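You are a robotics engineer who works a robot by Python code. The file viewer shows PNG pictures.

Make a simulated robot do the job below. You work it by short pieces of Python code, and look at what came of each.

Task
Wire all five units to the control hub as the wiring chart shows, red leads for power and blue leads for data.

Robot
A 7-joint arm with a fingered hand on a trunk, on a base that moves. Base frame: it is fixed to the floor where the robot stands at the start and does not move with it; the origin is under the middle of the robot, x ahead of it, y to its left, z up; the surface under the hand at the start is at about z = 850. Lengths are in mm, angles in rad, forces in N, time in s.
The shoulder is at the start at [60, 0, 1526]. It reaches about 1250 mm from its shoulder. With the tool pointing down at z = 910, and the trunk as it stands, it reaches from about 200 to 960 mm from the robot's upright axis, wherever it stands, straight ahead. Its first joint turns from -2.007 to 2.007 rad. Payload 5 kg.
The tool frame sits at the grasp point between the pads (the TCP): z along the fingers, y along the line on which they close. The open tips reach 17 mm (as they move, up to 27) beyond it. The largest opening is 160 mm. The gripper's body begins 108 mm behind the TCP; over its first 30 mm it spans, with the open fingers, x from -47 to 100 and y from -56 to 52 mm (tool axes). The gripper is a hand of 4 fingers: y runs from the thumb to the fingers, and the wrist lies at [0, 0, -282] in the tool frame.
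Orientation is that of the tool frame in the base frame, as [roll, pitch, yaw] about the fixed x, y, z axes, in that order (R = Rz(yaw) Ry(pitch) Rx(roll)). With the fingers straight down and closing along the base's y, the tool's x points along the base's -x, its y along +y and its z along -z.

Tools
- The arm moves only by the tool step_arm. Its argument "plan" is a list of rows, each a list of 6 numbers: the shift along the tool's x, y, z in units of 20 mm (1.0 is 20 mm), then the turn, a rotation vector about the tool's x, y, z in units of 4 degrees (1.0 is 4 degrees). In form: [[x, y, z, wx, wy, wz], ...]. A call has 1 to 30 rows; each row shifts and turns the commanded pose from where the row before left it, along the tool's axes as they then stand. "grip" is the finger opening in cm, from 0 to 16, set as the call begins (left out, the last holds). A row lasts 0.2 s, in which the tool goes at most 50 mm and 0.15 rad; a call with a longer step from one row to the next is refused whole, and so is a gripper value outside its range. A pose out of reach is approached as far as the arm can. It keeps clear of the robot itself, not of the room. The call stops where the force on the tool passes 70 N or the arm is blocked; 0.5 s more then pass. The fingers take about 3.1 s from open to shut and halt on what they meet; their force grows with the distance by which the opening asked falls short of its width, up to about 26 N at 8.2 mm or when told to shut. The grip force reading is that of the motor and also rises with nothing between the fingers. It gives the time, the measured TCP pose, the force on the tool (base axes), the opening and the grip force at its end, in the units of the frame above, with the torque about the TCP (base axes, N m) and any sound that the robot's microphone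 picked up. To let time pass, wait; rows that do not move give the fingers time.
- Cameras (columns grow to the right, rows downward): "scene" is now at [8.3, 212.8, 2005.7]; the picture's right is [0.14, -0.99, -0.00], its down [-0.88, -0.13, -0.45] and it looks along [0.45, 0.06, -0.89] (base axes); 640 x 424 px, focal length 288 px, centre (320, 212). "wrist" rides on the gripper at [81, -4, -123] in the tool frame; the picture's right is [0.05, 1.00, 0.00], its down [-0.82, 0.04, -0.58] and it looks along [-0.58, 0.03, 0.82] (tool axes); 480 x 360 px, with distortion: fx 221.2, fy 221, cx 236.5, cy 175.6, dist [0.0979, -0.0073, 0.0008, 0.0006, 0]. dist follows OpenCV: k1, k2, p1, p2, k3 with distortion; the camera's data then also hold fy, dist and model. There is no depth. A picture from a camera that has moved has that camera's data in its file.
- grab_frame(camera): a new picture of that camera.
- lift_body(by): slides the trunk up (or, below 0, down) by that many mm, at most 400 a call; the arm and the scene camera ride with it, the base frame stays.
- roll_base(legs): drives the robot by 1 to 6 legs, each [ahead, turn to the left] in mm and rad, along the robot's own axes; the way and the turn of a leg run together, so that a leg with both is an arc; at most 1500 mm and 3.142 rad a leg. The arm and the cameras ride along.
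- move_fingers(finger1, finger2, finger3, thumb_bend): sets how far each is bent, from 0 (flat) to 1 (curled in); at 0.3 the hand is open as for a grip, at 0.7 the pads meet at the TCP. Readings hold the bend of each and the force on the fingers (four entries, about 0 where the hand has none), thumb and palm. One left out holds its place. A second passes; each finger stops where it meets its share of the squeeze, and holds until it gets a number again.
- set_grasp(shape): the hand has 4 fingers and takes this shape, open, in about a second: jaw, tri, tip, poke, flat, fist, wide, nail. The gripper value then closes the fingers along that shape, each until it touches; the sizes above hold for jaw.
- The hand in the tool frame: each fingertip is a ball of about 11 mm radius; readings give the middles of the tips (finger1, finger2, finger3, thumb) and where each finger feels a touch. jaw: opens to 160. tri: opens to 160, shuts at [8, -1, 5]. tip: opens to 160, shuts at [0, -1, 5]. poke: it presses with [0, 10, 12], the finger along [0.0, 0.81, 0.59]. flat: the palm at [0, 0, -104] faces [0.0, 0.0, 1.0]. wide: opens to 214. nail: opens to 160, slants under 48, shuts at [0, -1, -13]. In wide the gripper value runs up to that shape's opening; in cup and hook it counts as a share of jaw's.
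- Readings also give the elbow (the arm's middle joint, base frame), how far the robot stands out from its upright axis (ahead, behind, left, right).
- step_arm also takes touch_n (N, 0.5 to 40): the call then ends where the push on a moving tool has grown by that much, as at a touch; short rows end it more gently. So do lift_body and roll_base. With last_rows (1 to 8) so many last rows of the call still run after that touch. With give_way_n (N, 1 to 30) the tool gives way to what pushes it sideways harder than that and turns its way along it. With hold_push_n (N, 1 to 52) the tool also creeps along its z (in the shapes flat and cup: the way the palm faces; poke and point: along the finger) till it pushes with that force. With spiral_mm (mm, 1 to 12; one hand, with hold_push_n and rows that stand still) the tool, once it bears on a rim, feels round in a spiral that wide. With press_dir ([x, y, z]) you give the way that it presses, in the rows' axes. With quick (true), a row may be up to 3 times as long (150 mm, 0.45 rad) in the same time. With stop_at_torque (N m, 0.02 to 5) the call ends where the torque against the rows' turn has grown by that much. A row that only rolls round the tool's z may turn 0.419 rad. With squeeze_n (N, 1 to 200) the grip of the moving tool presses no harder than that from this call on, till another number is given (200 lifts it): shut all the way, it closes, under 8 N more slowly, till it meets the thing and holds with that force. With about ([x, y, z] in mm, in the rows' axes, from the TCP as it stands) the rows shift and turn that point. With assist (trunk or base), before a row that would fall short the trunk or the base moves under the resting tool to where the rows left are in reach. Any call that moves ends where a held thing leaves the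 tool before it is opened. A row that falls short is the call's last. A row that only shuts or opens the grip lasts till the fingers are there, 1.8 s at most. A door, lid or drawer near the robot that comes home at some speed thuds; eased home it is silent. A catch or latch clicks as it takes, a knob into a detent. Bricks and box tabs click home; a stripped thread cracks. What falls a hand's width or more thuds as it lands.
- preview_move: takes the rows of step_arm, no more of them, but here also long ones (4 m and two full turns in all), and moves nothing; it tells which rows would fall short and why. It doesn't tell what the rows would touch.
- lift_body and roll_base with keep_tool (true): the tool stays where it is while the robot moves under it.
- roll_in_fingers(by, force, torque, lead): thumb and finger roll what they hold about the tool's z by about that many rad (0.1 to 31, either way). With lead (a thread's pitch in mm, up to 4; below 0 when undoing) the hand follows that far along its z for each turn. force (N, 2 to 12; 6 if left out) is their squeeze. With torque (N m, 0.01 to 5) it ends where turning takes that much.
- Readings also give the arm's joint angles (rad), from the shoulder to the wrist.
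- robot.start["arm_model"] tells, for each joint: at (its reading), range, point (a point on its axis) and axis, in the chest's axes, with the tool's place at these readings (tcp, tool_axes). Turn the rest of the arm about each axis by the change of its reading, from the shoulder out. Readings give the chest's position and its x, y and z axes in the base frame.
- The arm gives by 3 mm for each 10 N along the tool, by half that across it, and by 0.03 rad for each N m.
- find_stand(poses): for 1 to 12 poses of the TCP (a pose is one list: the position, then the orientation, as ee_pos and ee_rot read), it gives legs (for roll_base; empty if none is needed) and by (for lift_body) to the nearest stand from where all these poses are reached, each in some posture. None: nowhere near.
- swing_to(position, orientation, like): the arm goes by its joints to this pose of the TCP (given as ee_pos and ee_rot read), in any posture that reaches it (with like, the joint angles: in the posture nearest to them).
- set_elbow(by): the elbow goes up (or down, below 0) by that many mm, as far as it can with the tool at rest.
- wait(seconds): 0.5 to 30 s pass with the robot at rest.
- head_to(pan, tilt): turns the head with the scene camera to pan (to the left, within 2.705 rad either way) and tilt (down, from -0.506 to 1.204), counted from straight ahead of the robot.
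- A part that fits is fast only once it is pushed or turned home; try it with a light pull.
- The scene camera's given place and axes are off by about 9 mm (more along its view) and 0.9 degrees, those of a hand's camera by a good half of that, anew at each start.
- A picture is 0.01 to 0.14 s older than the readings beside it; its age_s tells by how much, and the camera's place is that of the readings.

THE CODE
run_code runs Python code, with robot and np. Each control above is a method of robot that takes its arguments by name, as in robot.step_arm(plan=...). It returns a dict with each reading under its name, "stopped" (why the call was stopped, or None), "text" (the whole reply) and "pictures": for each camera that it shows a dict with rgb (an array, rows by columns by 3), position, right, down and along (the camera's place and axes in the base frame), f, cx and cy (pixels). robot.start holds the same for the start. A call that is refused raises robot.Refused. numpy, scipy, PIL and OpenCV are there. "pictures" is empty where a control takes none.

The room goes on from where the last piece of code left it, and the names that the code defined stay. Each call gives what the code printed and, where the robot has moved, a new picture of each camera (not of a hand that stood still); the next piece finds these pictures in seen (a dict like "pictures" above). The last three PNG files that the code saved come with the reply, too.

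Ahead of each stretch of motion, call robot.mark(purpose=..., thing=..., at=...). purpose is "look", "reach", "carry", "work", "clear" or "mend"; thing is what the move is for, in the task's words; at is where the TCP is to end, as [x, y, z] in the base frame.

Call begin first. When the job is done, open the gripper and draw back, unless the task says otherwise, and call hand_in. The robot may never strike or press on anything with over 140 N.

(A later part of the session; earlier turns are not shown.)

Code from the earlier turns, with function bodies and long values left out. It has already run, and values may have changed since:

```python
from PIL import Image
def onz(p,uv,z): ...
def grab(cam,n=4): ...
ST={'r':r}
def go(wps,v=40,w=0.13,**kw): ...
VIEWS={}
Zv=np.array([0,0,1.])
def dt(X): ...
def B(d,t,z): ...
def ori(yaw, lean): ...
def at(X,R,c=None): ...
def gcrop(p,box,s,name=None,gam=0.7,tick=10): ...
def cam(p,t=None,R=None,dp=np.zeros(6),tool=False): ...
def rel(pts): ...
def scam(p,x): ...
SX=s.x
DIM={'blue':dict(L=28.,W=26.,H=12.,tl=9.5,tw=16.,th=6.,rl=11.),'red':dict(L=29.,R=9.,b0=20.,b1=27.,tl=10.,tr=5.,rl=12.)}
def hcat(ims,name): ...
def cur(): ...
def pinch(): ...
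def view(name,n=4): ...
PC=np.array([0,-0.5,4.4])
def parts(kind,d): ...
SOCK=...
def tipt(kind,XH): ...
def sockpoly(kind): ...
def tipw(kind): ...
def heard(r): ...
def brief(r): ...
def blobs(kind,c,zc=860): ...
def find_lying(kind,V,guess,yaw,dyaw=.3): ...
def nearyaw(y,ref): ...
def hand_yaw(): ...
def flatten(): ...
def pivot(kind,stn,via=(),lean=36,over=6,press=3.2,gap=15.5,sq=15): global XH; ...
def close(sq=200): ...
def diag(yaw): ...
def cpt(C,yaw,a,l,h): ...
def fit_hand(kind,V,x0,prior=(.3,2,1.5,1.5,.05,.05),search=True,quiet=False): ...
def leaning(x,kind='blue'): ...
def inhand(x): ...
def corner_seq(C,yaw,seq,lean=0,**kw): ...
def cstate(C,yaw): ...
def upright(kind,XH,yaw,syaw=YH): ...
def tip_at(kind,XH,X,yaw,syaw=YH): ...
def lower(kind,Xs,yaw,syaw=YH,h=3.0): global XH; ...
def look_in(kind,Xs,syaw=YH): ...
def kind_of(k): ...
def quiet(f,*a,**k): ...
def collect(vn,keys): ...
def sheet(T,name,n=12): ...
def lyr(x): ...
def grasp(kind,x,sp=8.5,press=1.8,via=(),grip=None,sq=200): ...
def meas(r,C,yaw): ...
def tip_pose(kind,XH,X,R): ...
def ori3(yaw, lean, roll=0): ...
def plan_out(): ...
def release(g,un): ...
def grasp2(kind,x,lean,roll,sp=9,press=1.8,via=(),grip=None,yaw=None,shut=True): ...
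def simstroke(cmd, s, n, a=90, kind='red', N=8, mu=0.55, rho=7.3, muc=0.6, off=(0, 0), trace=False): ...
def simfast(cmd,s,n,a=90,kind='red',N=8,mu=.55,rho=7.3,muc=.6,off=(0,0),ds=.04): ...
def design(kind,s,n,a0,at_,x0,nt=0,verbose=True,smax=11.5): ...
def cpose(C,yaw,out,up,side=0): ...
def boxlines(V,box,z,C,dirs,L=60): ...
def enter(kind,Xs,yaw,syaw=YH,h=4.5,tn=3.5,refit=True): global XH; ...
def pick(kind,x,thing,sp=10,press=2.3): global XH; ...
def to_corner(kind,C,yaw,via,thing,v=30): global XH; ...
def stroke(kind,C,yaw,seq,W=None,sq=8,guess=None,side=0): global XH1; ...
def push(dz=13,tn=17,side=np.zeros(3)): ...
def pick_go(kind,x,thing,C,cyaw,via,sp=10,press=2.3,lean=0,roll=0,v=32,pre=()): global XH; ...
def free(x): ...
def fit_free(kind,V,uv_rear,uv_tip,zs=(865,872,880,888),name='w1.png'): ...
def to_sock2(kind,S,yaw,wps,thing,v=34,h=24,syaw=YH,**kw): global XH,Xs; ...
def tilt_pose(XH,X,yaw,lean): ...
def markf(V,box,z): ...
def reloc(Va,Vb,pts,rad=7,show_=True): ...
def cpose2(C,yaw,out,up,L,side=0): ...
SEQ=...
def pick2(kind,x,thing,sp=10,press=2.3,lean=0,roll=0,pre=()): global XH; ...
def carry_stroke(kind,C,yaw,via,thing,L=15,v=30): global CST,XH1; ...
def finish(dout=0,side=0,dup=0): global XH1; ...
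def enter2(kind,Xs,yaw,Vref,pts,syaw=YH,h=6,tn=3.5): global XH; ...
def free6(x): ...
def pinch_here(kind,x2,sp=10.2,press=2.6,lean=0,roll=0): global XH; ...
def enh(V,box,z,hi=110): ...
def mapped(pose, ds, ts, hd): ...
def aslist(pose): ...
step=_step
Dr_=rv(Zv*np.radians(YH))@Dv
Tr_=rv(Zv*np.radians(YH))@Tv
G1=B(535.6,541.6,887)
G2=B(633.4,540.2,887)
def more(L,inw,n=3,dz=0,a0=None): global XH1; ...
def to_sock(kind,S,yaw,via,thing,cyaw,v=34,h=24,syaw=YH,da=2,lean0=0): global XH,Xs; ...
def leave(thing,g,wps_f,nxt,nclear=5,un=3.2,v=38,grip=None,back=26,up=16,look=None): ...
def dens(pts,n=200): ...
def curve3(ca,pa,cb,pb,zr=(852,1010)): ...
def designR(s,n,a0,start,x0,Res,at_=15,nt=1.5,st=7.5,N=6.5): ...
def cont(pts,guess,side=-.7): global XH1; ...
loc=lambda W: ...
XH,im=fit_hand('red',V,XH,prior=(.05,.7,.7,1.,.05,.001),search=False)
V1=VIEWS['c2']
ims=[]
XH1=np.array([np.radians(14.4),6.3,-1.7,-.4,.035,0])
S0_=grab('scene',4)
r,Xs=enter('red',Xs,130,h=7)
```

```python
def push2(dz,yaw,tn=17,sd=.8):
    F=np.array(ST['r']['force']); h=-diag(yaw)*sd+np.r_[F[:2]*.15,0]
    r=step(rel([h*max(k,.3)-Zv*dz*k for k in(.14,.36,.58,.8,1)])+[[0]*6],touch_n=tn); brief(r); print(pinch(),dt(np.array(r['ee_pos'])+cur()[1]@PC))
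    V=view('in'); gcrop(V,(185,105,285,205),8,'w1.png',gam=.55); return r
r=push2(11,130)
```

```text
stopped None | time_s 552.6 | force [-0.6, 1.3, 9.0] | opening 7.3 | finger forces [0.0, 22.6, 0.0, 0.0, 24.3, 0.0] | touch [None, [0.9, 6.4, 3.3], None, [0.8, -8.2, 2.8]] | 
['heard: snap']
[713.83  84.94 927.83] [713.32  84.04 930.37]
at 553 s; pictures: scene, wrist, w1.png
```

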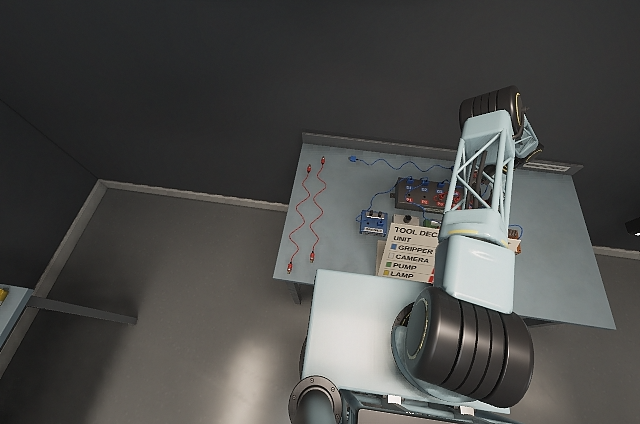

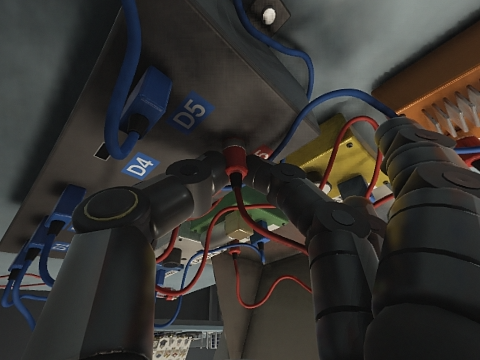

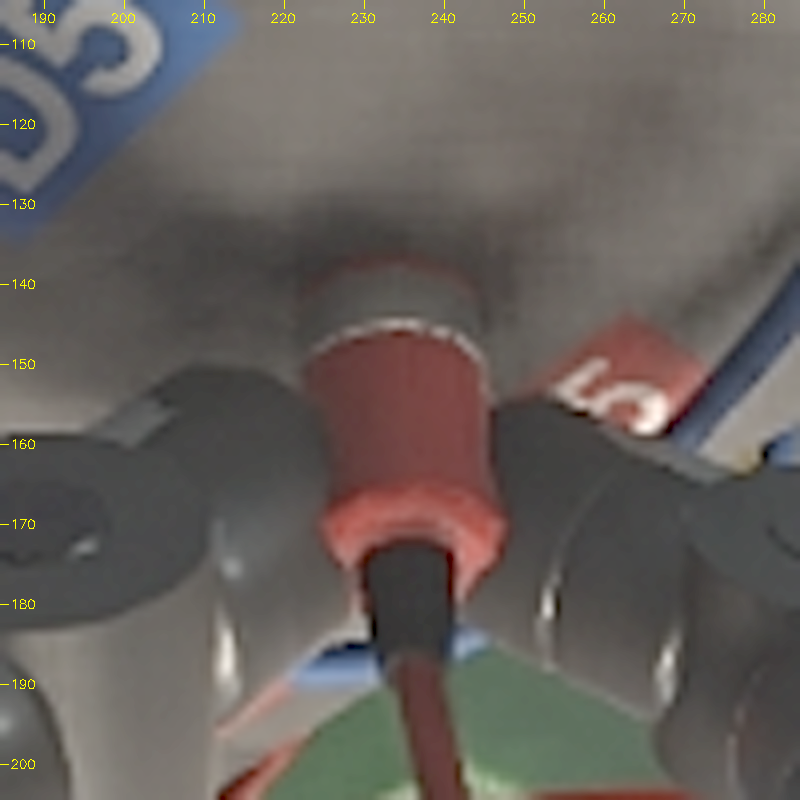

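```python
r=leave("pump's red plug in P5",2.3,[at(B(735,62,1040),ori(128,14)),at(B(790,190,1120),ori(100,6)),at(B(850,450,1085),ori(45,8)),at(B(918,588,975),ori3(12,12,2)),at(B(932,600,925),ori3(10,12,3))],"left plug of the camera's blue lead",un=2.5,back=14,up=25,grip=.6,v=42,look=B(765,110,1090))
if r:
    print(r['fingertips'])
    V=view('n'); x,im=find_lying('blue',V,np.array([917,600]),90); Image.fromarray(im).save('w0.png')
    hcat([gcrop(VIEWS['way'],(0,0,480,360),2,gam=.6,tick=40),gcrop(V,(0,0,480,360),2,gam=.6,tick=40)],'w1.png')
S0_=grab('scene',3); gcrop(S0_,(330,140,530,260),7,'s1.png',gam=.9,tick=10); S=scam(S0_,SX)
```

```text
stopped None | time_s 555.1 | force [0.0, -0.3, 0.0] | mean force [-0.07, -0.33, 0.37] | opening 22.7 | finger forces [0.0, 0.2, 0.0, 0.1, 0.0, 0.0] | touch [None, [3.2, 7.2, 2.9], None, None] | 
stopped None | time_s 561.6 | force [-0.7, 0.9, -0.5] | opening 6.2 | finger forces [0.0, 0.1, 0.0, 0.0, 0.1, 0.0] | 
[-0.576, 1.578, -0.791, 1.145, -1.719, -0.74, 0.812] [405.6, 765.8, 1484.2] [930.9  599.71 922.29]
[[29.4, 124.9, -15.0], [0.3, 13.6, 6.6], [-29.7, 123.9, -15.1], [-0.2, -16.2, 3.5]]
lying blue rear d=920.7 t=586.7 heading 87.5 dz 0.2 rms 0.05 res 0.19
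at 562 s; pictures: scene, wrist, w0.png, w1.png, s1.png
```

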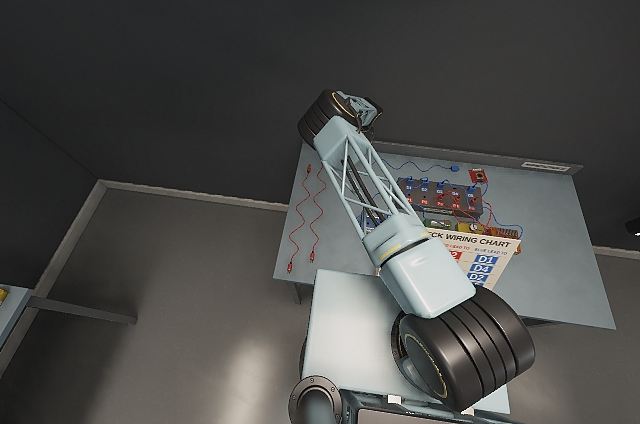

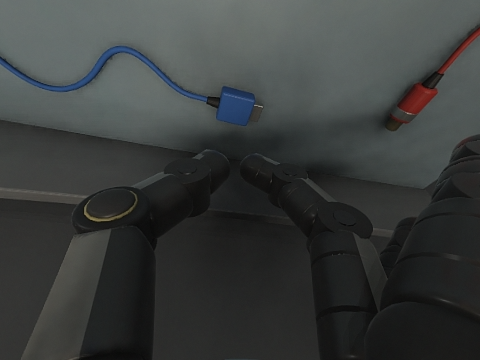

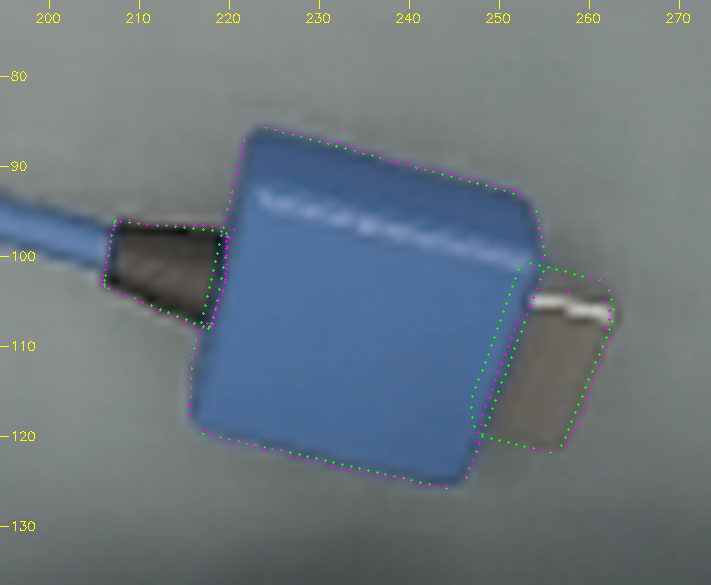

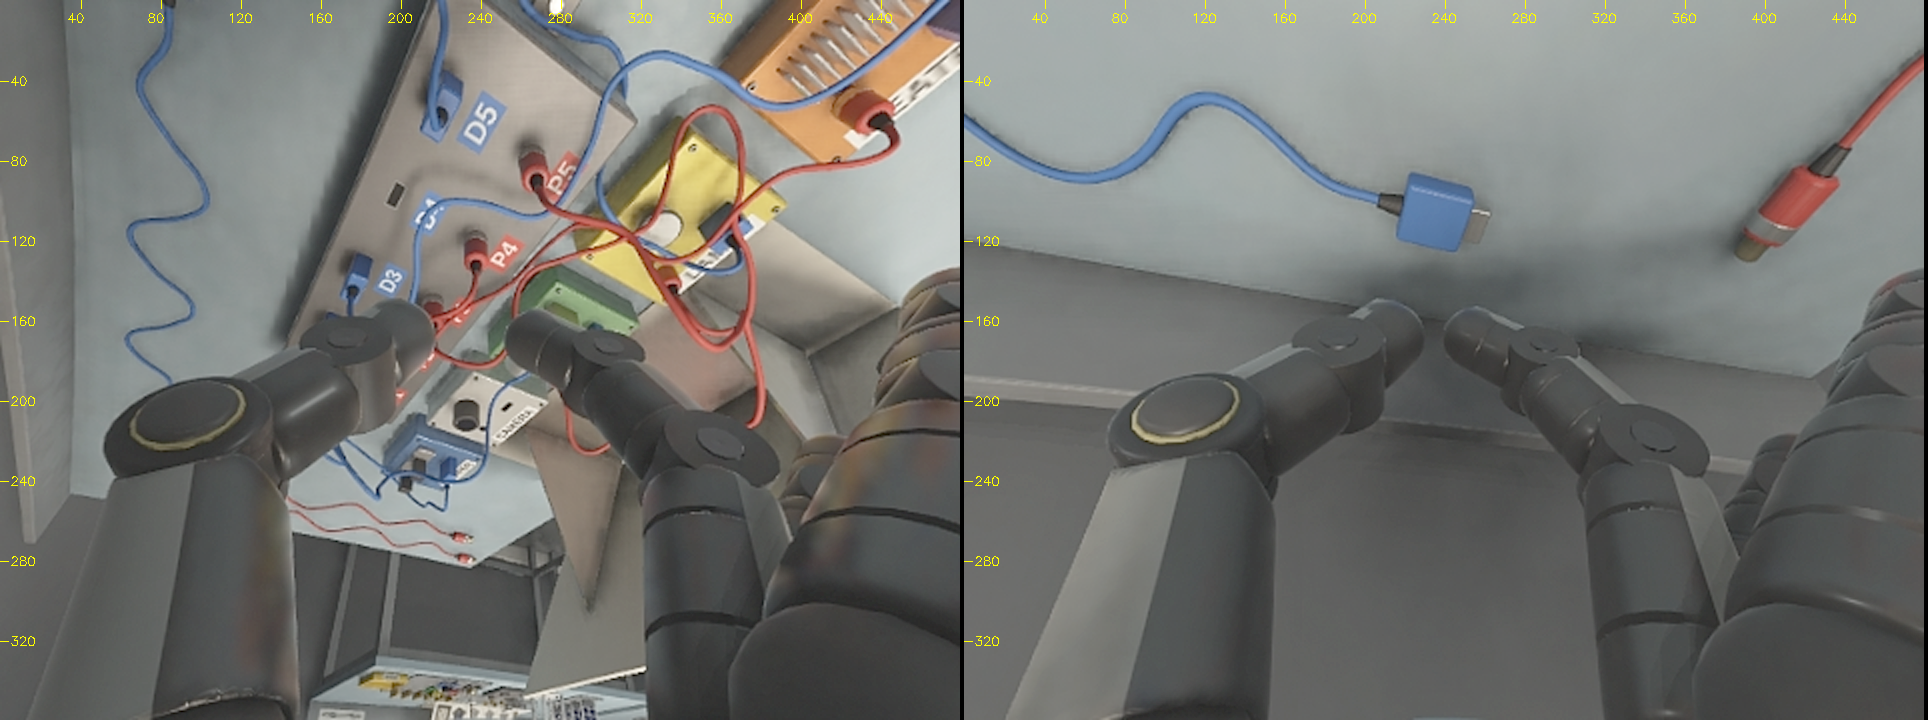

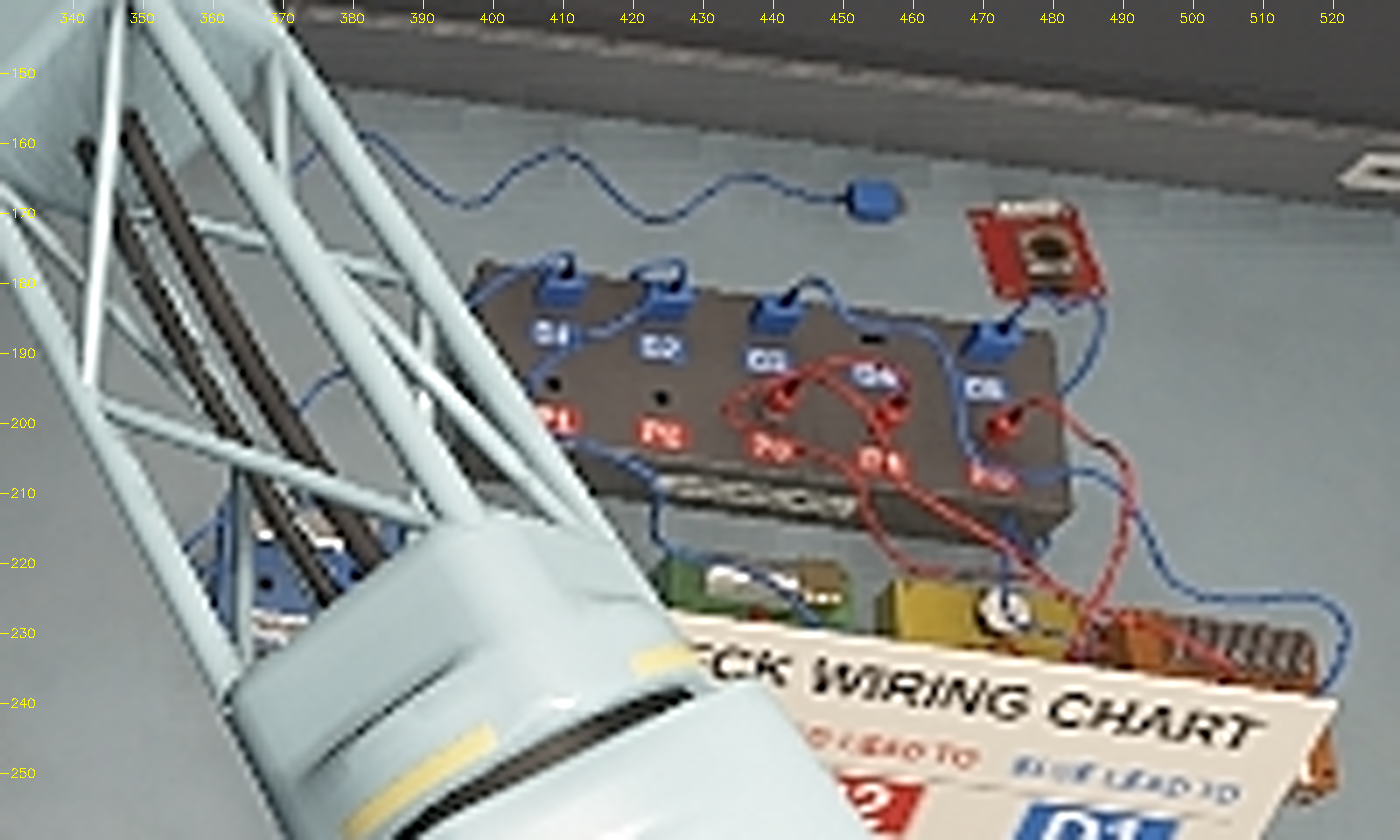

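```python
c=cam(V)
for uv in[(0,121),(100,137),(300,166),(423,188.5)]: print('foot',dt(onz(c,np.array(uv,float),850)))
for uv in[(0,188),(70,194),(260,218),(385,231)]: print('top',dt(onz(c,np.array(uv,float),925)))
cen=B(x[0]+14*np.cos(x[2]),x[1]+14*np.sin(x[2]),0); print('centre',dt(cen))
Rs=ori3(10,12,2); c0_=np.array([0,-1.2,4.6]); Ps_=cen+B(12.9+12.5+4.5,0,867.5)
w=at(Ps_,Rs,c0_); print([dt(w[0]+Rs@np.array(q)).round(0) for q in ST['r']['fingertips']+[[0,-60,-53],[-47,-56,-108],[-47,52,-108]]])
```

```text
foot [984.11 414.21 850.  ]
foot [984.12 485.39 850.  ]
foot [981.57 692.12 850.  ]
foot [989.07 859.95 850.  ]
top [973.66 458.22 925.  ]
top [973.81 494.39 925.  ]
top [982.53 635.33 925.  ]
top [980.99 757.24 925.  ]
centre [921.26 600.73   0.  ]
[array([897., 719., 885.]), array([949., 615., 866.]), array([954., 727., 897.]), array([954., 586., 868.]), array([950., 539., 922.]), array([984., 547., 985.]), array([965., 653., 989.])]
at 562 s; pictures: none, as the robot has not moved
```

```python
robot.mark(purpose='reach',thing="left plug of the camera's blue lead",at=[float(v) for v in w[0]])
r=go([at(Ps_+B(-1,0,22),Rs,c0_),w],v=22); brief(r); print(pinch())
if not r['stopped'] and np.linalg.norm(r['force'])<3 and max(r['finger forces'])<2:
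    wp=[at(Ps_+B(-35,-2,0),ori3(12,12,2),c0_),at(Ps_+B(-108,-14,0),ori3(22,10,2),c0_)]
    robot.mark(purpose='work',thing="left plug of the camera's blue lead (slide it clear of the rail)",at=[float(v) for v in wp[-1][0]])
    r=go(wp,v=16); brief(r); print(pinch())
    V=view('n'); gcrop(V,(120,40,360,220),5,'w1.png',gam=.6,tick=20)
    S0_=grab('scene',3); gcrop(S0_,(330,140,530,260),7,'s1.png',gam=.9,tick=10); S=scam(S0_,SX)
```

```text
stopped None | time_s 562.9 | force [-0.1, 0.5, 0.2] | opening 6.2 | finger forces [0.1, 0.0, 0.1, 0.0, 0.1, 0.0] | 
[951.09 601.03 867.25]
stopped None | time_s 564.9 | force [-0.2, -0.4, 0.3] | opening 6.2 | finger forces [0.0, 0.1, 0.0, 0.1, 0.1, 0.0] | 
[842.13 587.27 867.6 ]
at 565 s; pictures: scene, wrist, w1.png, s1.png
```

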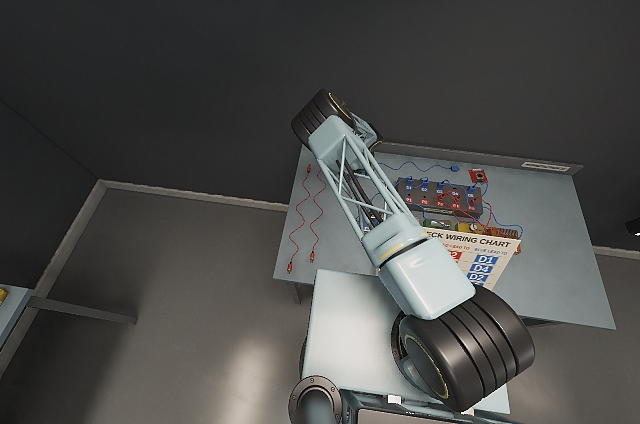

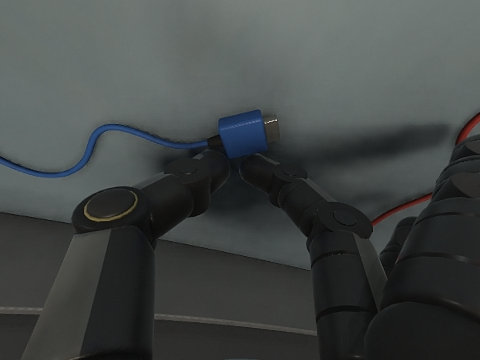

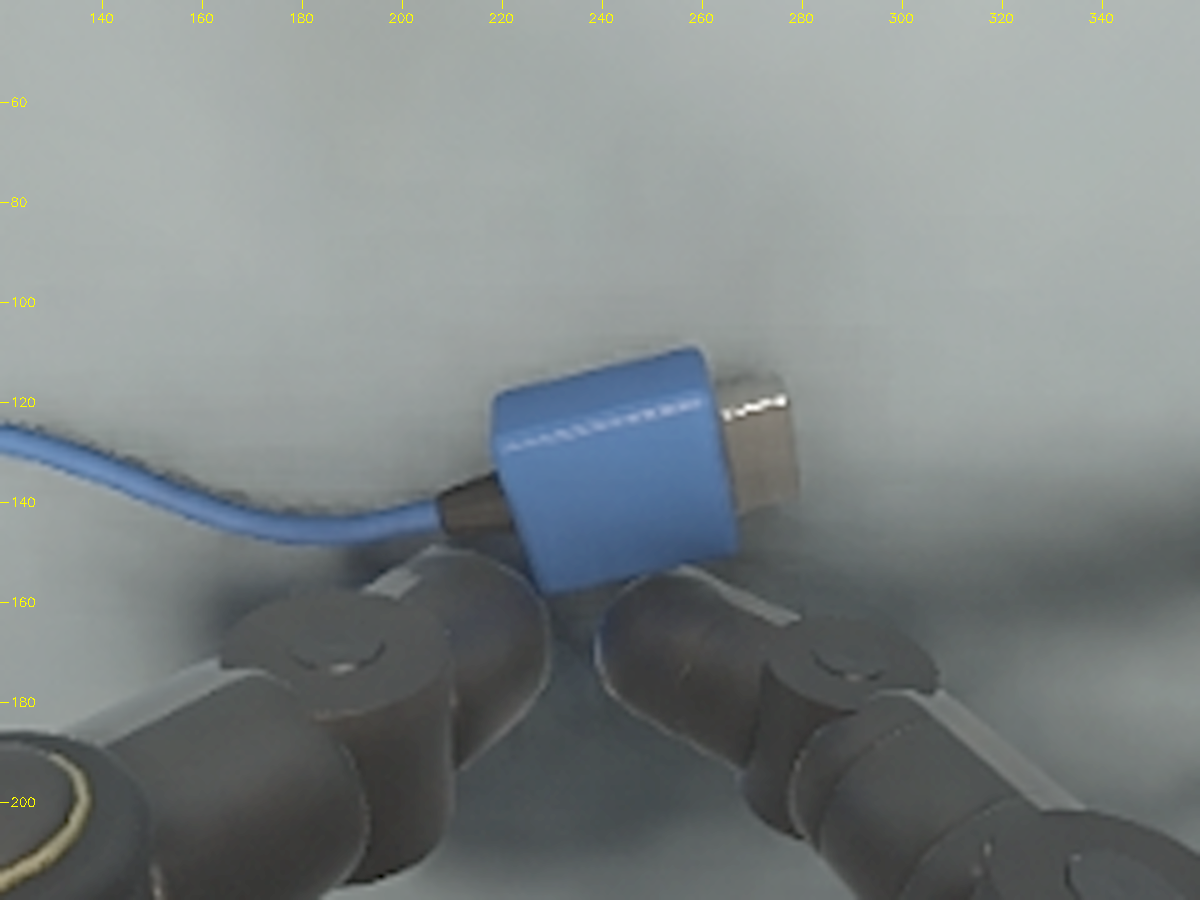

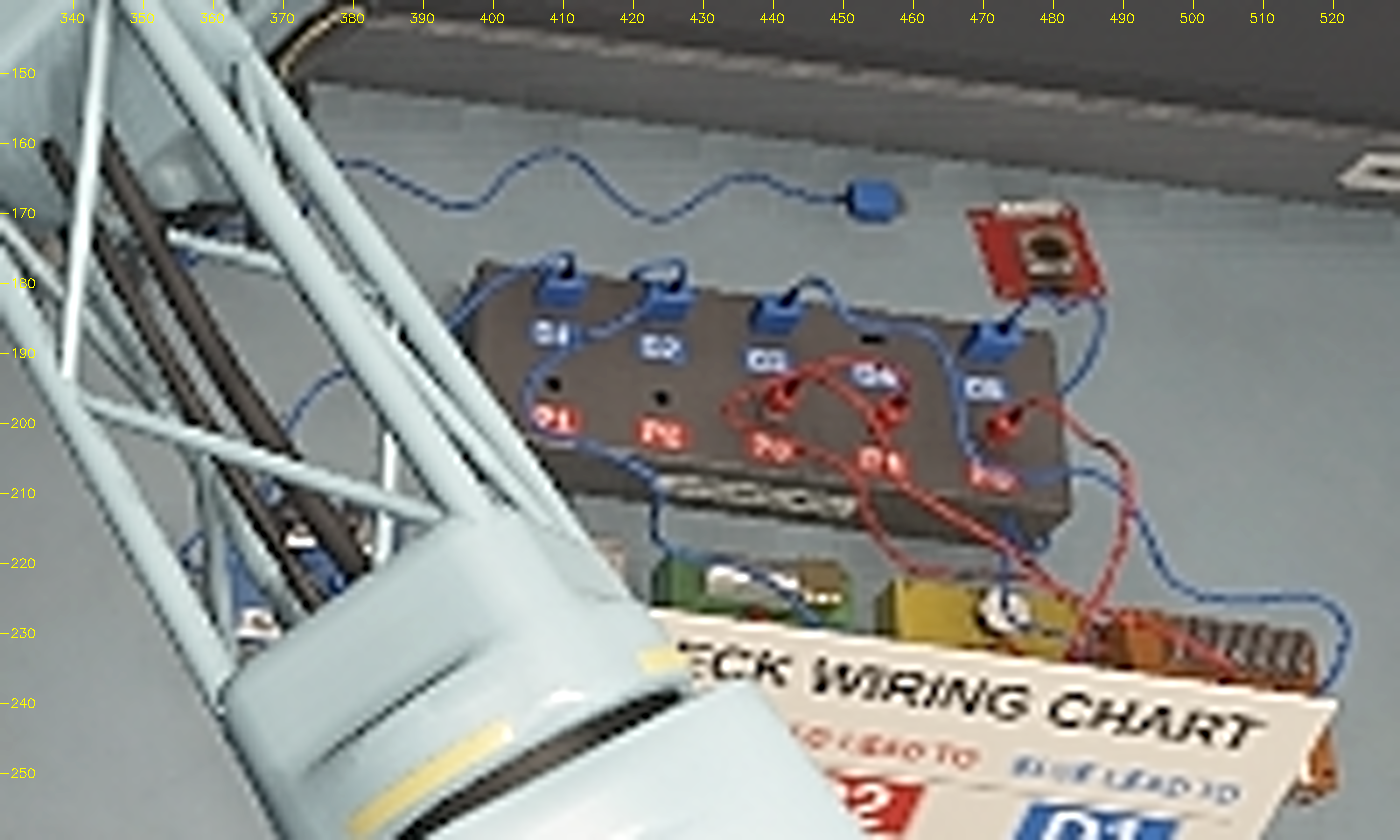

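```python
x,im=find_lying('blue',V,np.array([820,582]),130); yw=np.degrees(x[2])-180; h_=np.array([np.cos(x[2]),np.sin(x[2])])
Ph=B(x[0]+6*h_[0],x[1]+6*h_[1],900)
robot.mark(purpose='reach',thing="left plug of the camera's blue lead",at=[float(v) for v in Ph])
r=go([at(B(*pinch())+B(2,1,20),ori(12,6)),at(Ph+B(4,0,4),ori(yw*.6,0)),at(Ph,ori(yw,0))],v=25,grip=3.4); brief(r); print(r['joint angles'],r['fingertips'])
V=view('n'); x,im=find_lying('blue',V,x[:2]+14*h_,np.degrees(x[2])); Image.fromarray(im).save('w0.png'); x[2]-=2*np.pi
```

```text
lying blue rear d=829.8 t=573.8 heading 129.2 dz -0.1 rms 0.06 res 0.15
stopped None | time_s 567.7 | force [0.7, -0.4, -0.3] | opening 33.3 | finger forces [0.0, 0.0, 0.0, 0.0, 0.0, 0.1] | 
[-0.689, 1.611, -0.864, 1.297, -1.754, -0.883, 1.908] [[29.4, 124.9, -15.0], [-0.1, 27.1, 7.1], [-29.7, 123.9, -15.1], [-0.3, -28.5, 3.7]]
lying blue rear d=829.9 t=573.1 heading 129.7 dz -0.4 rms 0.06 res 0.30
at 568 s; pictures: scene, wrist, w0.png
```

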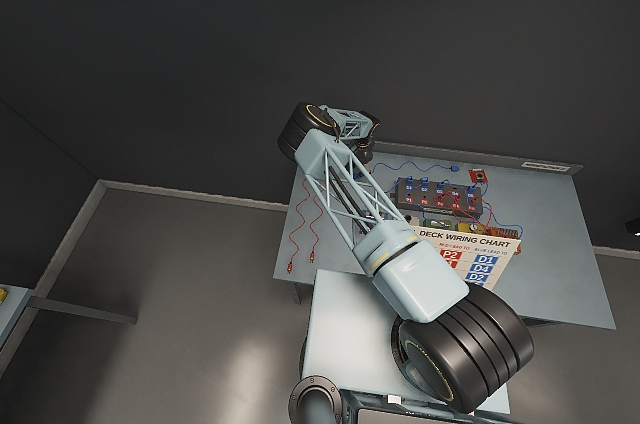

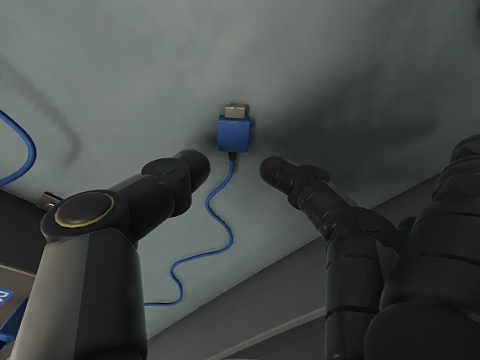

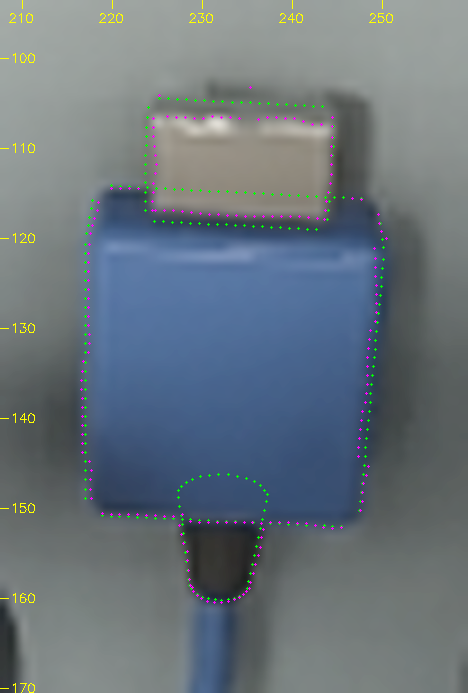

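```python
r=pick2('blue',x,"left plug of the camera's blue lead",sp=10.4,press=2.6,roll=.8)
if r: r=carry_stroke('blue',G1+diag(-36)*-.3,-36,[at(B(700,645,912),ori(-46,0)),at(B(565,620,935),ori(-40,8))],"left plug of the camera's blue lead",L=14,v=32)
S0_=grab('scene',3); gcrop(S0_,(330,140,530,260),7,'s1.png',gam=.9,tick=10); S=scam(S0_,SX)
```

```text
at [823.14 581.33 870.75] [0.3, 0.2, 0.2]
lying blue rear d=829.3 t=573.0 heading -230.4 dz 0.3 rms 0.06 res 0.24
corr [-0.29 -0.11  0.  ]
bench at [821.96 582.08 865.02] [None, None, None, [-4.1, -33.2, 19.6]] True
stopped None | time_s 572.8 | force [-1.1, -2.2, 4.6] | mean force [-0.98, -1.09, 5.89] | opening 22.1 | finger forces [0.1, 23.1, 0.0, 0.0, 27.7, 0.1] | touch [None, [0.4, 12.6, 5.9], None, [-1.3, -16.0, 6.1]] | 
held 87.43779024882501 [10.71  7.44 -0.76] [-0.76 -2.1 ]
stopped None | time_s 577.7 | force [-0.3, 0.8, 1.6] | opening 20.6 | finger forces [0.0, 5.2, 0.0, 0.0, 5.1, 0.0] | touch [None, [0.1, 12.0, 4.8], None, [0.3, -13.9, 4.3]] | 
[0.2, 16.3, 5.8] [0.4, -20.7, 2.1] [-1.075, 1.602, -0.723, 2.08, -0.97, -0.817, 0.941]
in hand a=52.6 s=10.5 n=2.4 y=-1.0 yaw=3.6 roll=1.3 (sd a 1.2, res 0.16)
at 580 s; pictures: scene, wrist, w0.png, w1.png, s1.png
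```

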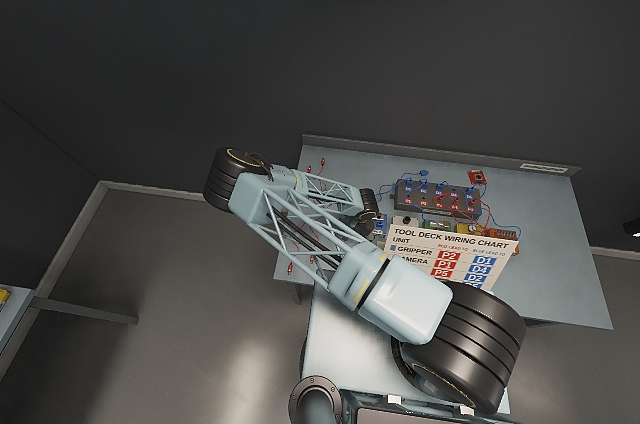

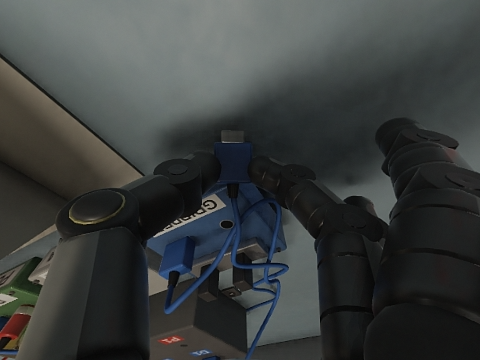

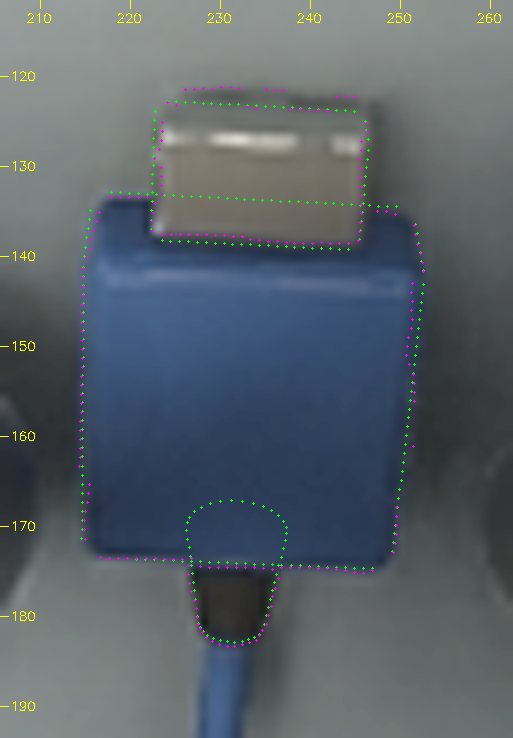

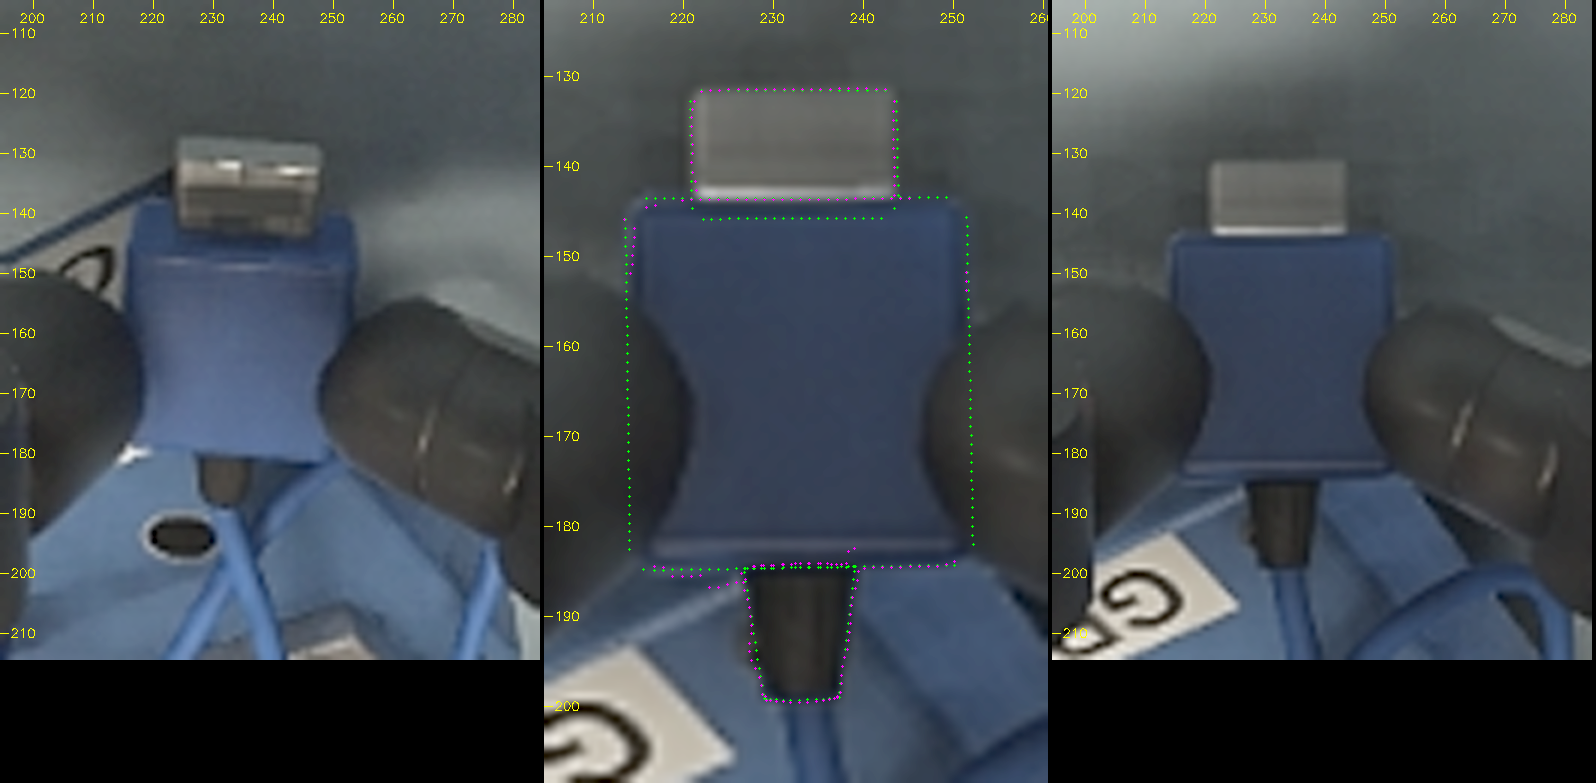

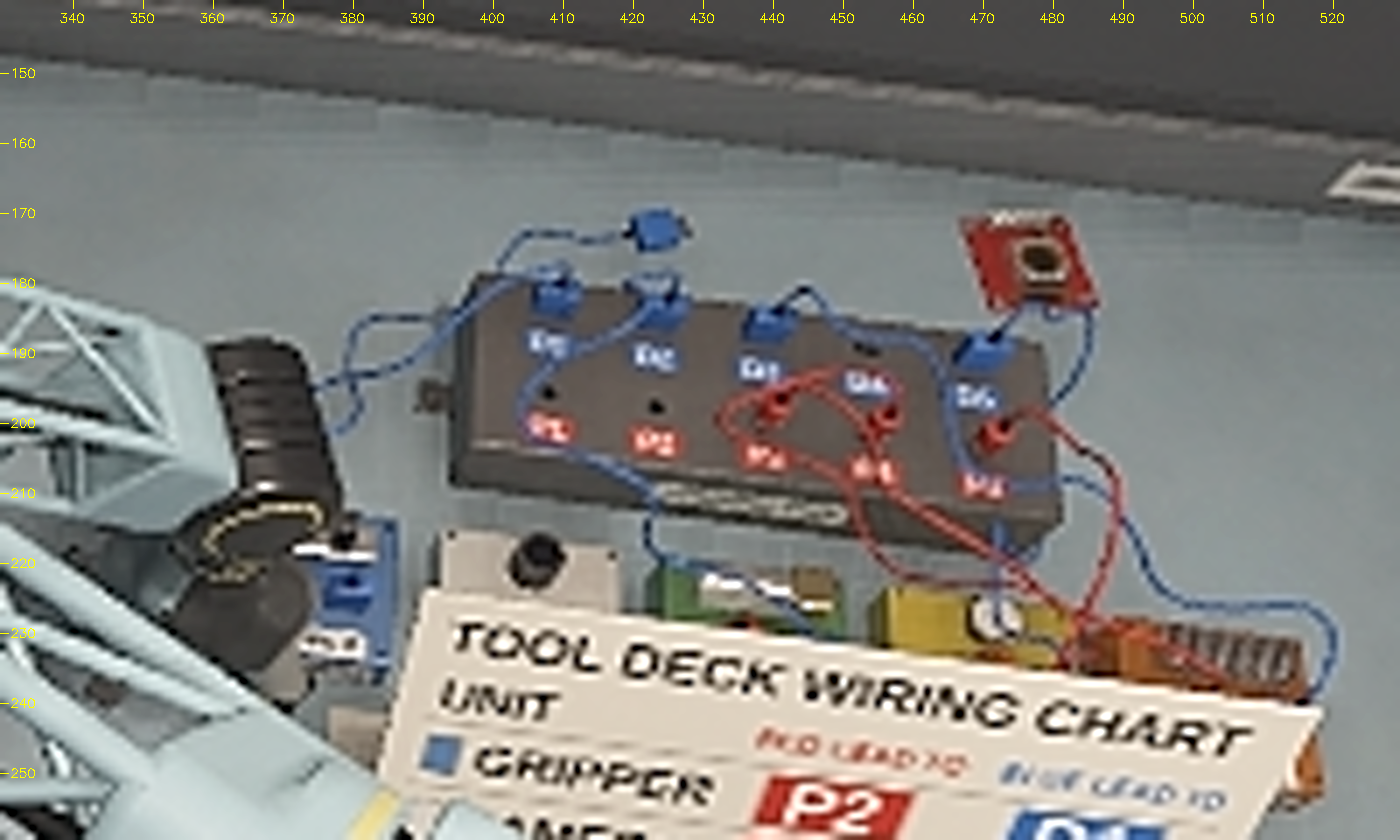

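```python
base=[(11.2,1.1)]+[(a,b) for a,b,k in SEQ['blue'][1]]
print('check last time',simfast(base,8.2,2.8,53.4,'blue',N=6).round(1),simfast(base,9.3,1.4,54.2,'blue',N=6,off=(-1.2,0)).round(1))
for dup in(0,1.5,3):
    for do in(0,-1):
        cm=[base[0]]+[(a+do*min(1,(i+1)/3),b+dup*(i+1)/4) for i,(a,b) in enumerate(base[1:])]
        print(dup,do,simfast(cm,10.5,2.4,52.6,'blue',N=6).round(1),simfast(cm,10.5,2.4,52.6,'blue',N=6,mu=.9).round(1))
```

```text
check last time [21.2  8.4 -0.6  5.3  2.8 -0.1] [22.9  9.9 -2.   4.8  1.4  1.8]
0 0 [21.8 10.9 -0.7  4.6  2.4  2.3] [24.2 10.8 -0.5  7.   2.4  2.3]
0 -1 [20.2 10.5 -1.4  4.9  2.4  2.3] [22.5 10.4 -1.1  7.6  2.4  2.3]
1.5 0 [26.3 10.4 -0.7  4.9  2.4  2.3] [28.8 10.4 -0.3  7.9  2.4  2.3]
1.5 -1 [24.8  9.9 -1.4  5.   2.4  2.3] [27.2 10.  -1.   8.2  2.4  2.3]
3 0 [31.2  9.9 -0.6  5.8  2.4  2.3] [33.7 10.  -0.1  9.1  2.4  2.3]
3 -1 [29.8  9.3 -1.3  5.9  2.4  2.3] [32.1  9.6 -0.8  9.4  2.4  2.3]
at 580 s; pictures: none, as the robot has not moved
```

```python
r=finish(dout=-.1)
if 11<np.degrees(XH1[0])<24 and XH1[2]>-2 and 6<XH1[1]<12: r=more(min(11,np.degrees(XH1[0])-5),1.0)
```

```text
stopped None | time_s 582.5 | force [-3.0, 1.3, 0.2] | opening 20.5 | finger forces [0.0, 5.3, 0.1, 0.1, 5.2, 0.1] | touch [None, [-0.5, 11.9, 5.0], None, [-1.4, -14.0, 4.0]] | 
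measured P out 8.7 up -7.5 side -0.1
[0.1, 18.0, 5.2] [0.4, -20.7, 2.1]
in hand a=30.3 s=8.1 n=-2.5 y=-1.0 yaw=3.4 roll=0.6 (sd a 1.1, res 0.19)
at 583 s; pictures: scene, wrist, w1.png
```

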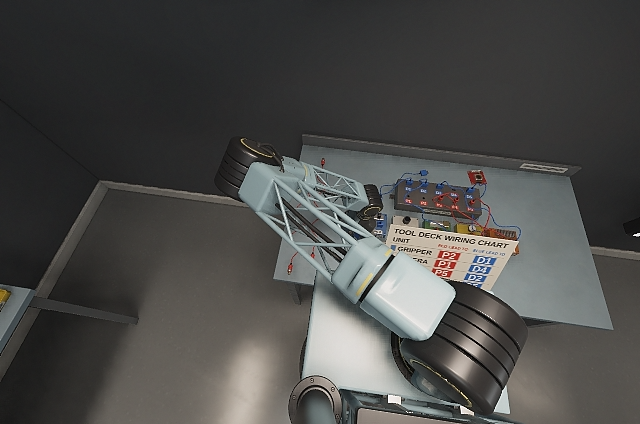

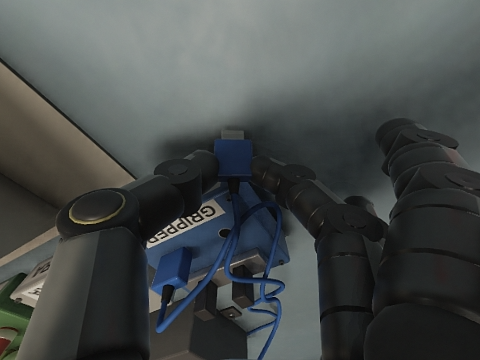

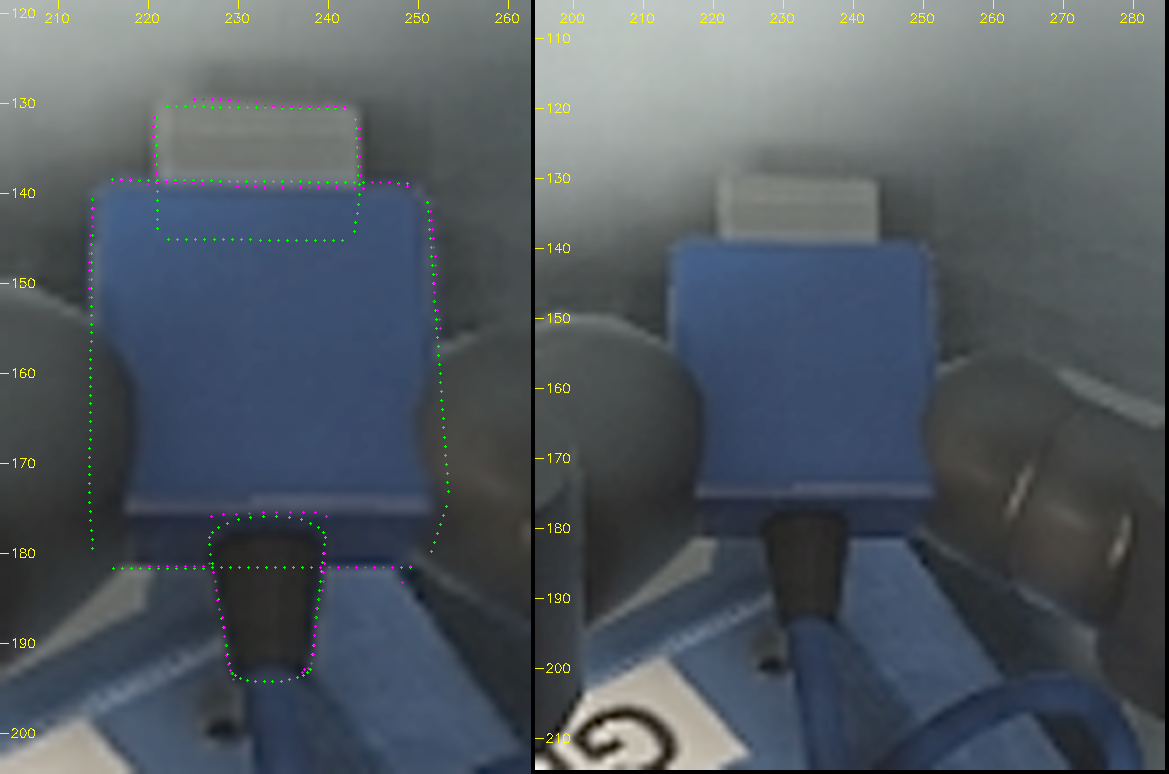

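```python
hcat([boxlines(VIEWS['wayD1'],(195,155,265,215),9,G2,[-Dr_,-Tr_,-Zv],L=38),boxlines(VIEWS['GDh'],(85,0,175,70),8,G2,[-Dr_,-Tr_,-Zv],L=38)],'w1.png')
```

```text
at 583 s; pictures: w1.png
```

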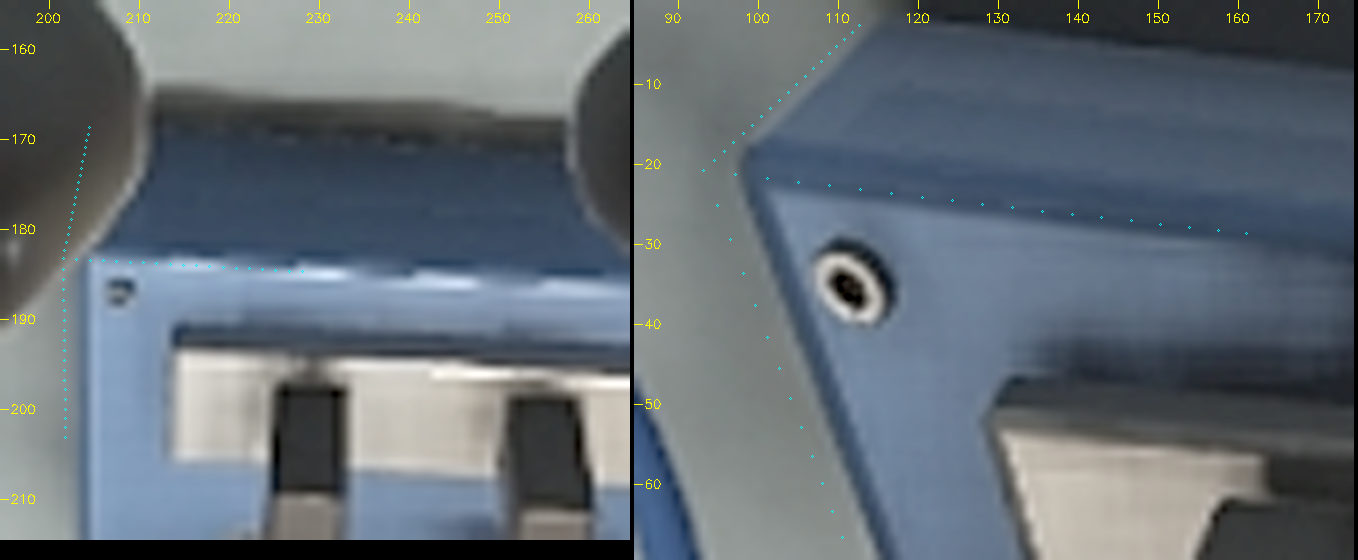

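```python
def face_pose(Cf,yaw,a,n,s_,y_=0,dep=4):
    # hand upright; the plug's tip (camera-side edge) touches the face at Cf-dep
    a=np.radians(a); Lp=DIM['blue']['L']+DIM['blue']['tl']-s_; h=3.05-n; R=ori(yaw,0)
    return at(Cf-diag(yaw)*(Lp*np.sin(a)+h*np.cos(a))+Zv*(Lp*np.cos(a)-h*np.sin(a)-dep),R,np.array([0,y_,4.4]))
Cf=B(633.7,529.5,887); P0=B(*pinch()); o_=diag(-36); fp=lambda a,n: face_pose(Cf,-.8,a,n,8.1,-2.2)
w1=fp(38,-2.3); wps=[at(P0+o_*6+Zv*14,ori(-36,0)),at(B(540,562,938),ori(-30,0)),at(B(615,566,948),ori(-12,0)),(w1[0]+B(3,3,20),w1[1]),w1]
robot.mark(purpose='work',thing="left plug of the camera's blue lead (straighten it in the pinch)",at=[float(v) for v in fp(3,-1.5)[0]])
r=go(wps,v=28); brief(r); Wc=ST['want']
V=view('c3',2); XH1,im=fit_hand('blue',V,XH1+[.06,0,0,0,0,0],prior=(.12,1.,1.,1.,.08,.06)); p,R=cur(); print('tip',dt(p+R@tipt('blue',XH1)[0]))
hcat([im,boxlines(V,(180,90,290,215),6,G2,[-Dr_,-Tr_,-Zv],L=38)],'w1.png')
```

```text
stopped None | time_s 584.7 | force [-0.1, -0.4, 0.6] | opening 20.5 | finger forces [0.0, 5.3, 0.0, 0.1, 5.2, 0.0] | touch [None, [-0.3, 12.4, 4.5], None, [0.1, -13.6, 3.6]] | 
in hand a=35.2 s=7.8 n=-0.5 y=-0.9 yaw=3.1 roll=2.4 (sd a 0.9, res 0.26)
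tip [637.66 529.9  878.59]
at 585 s; pictures: scene, wrist, w1.png
```

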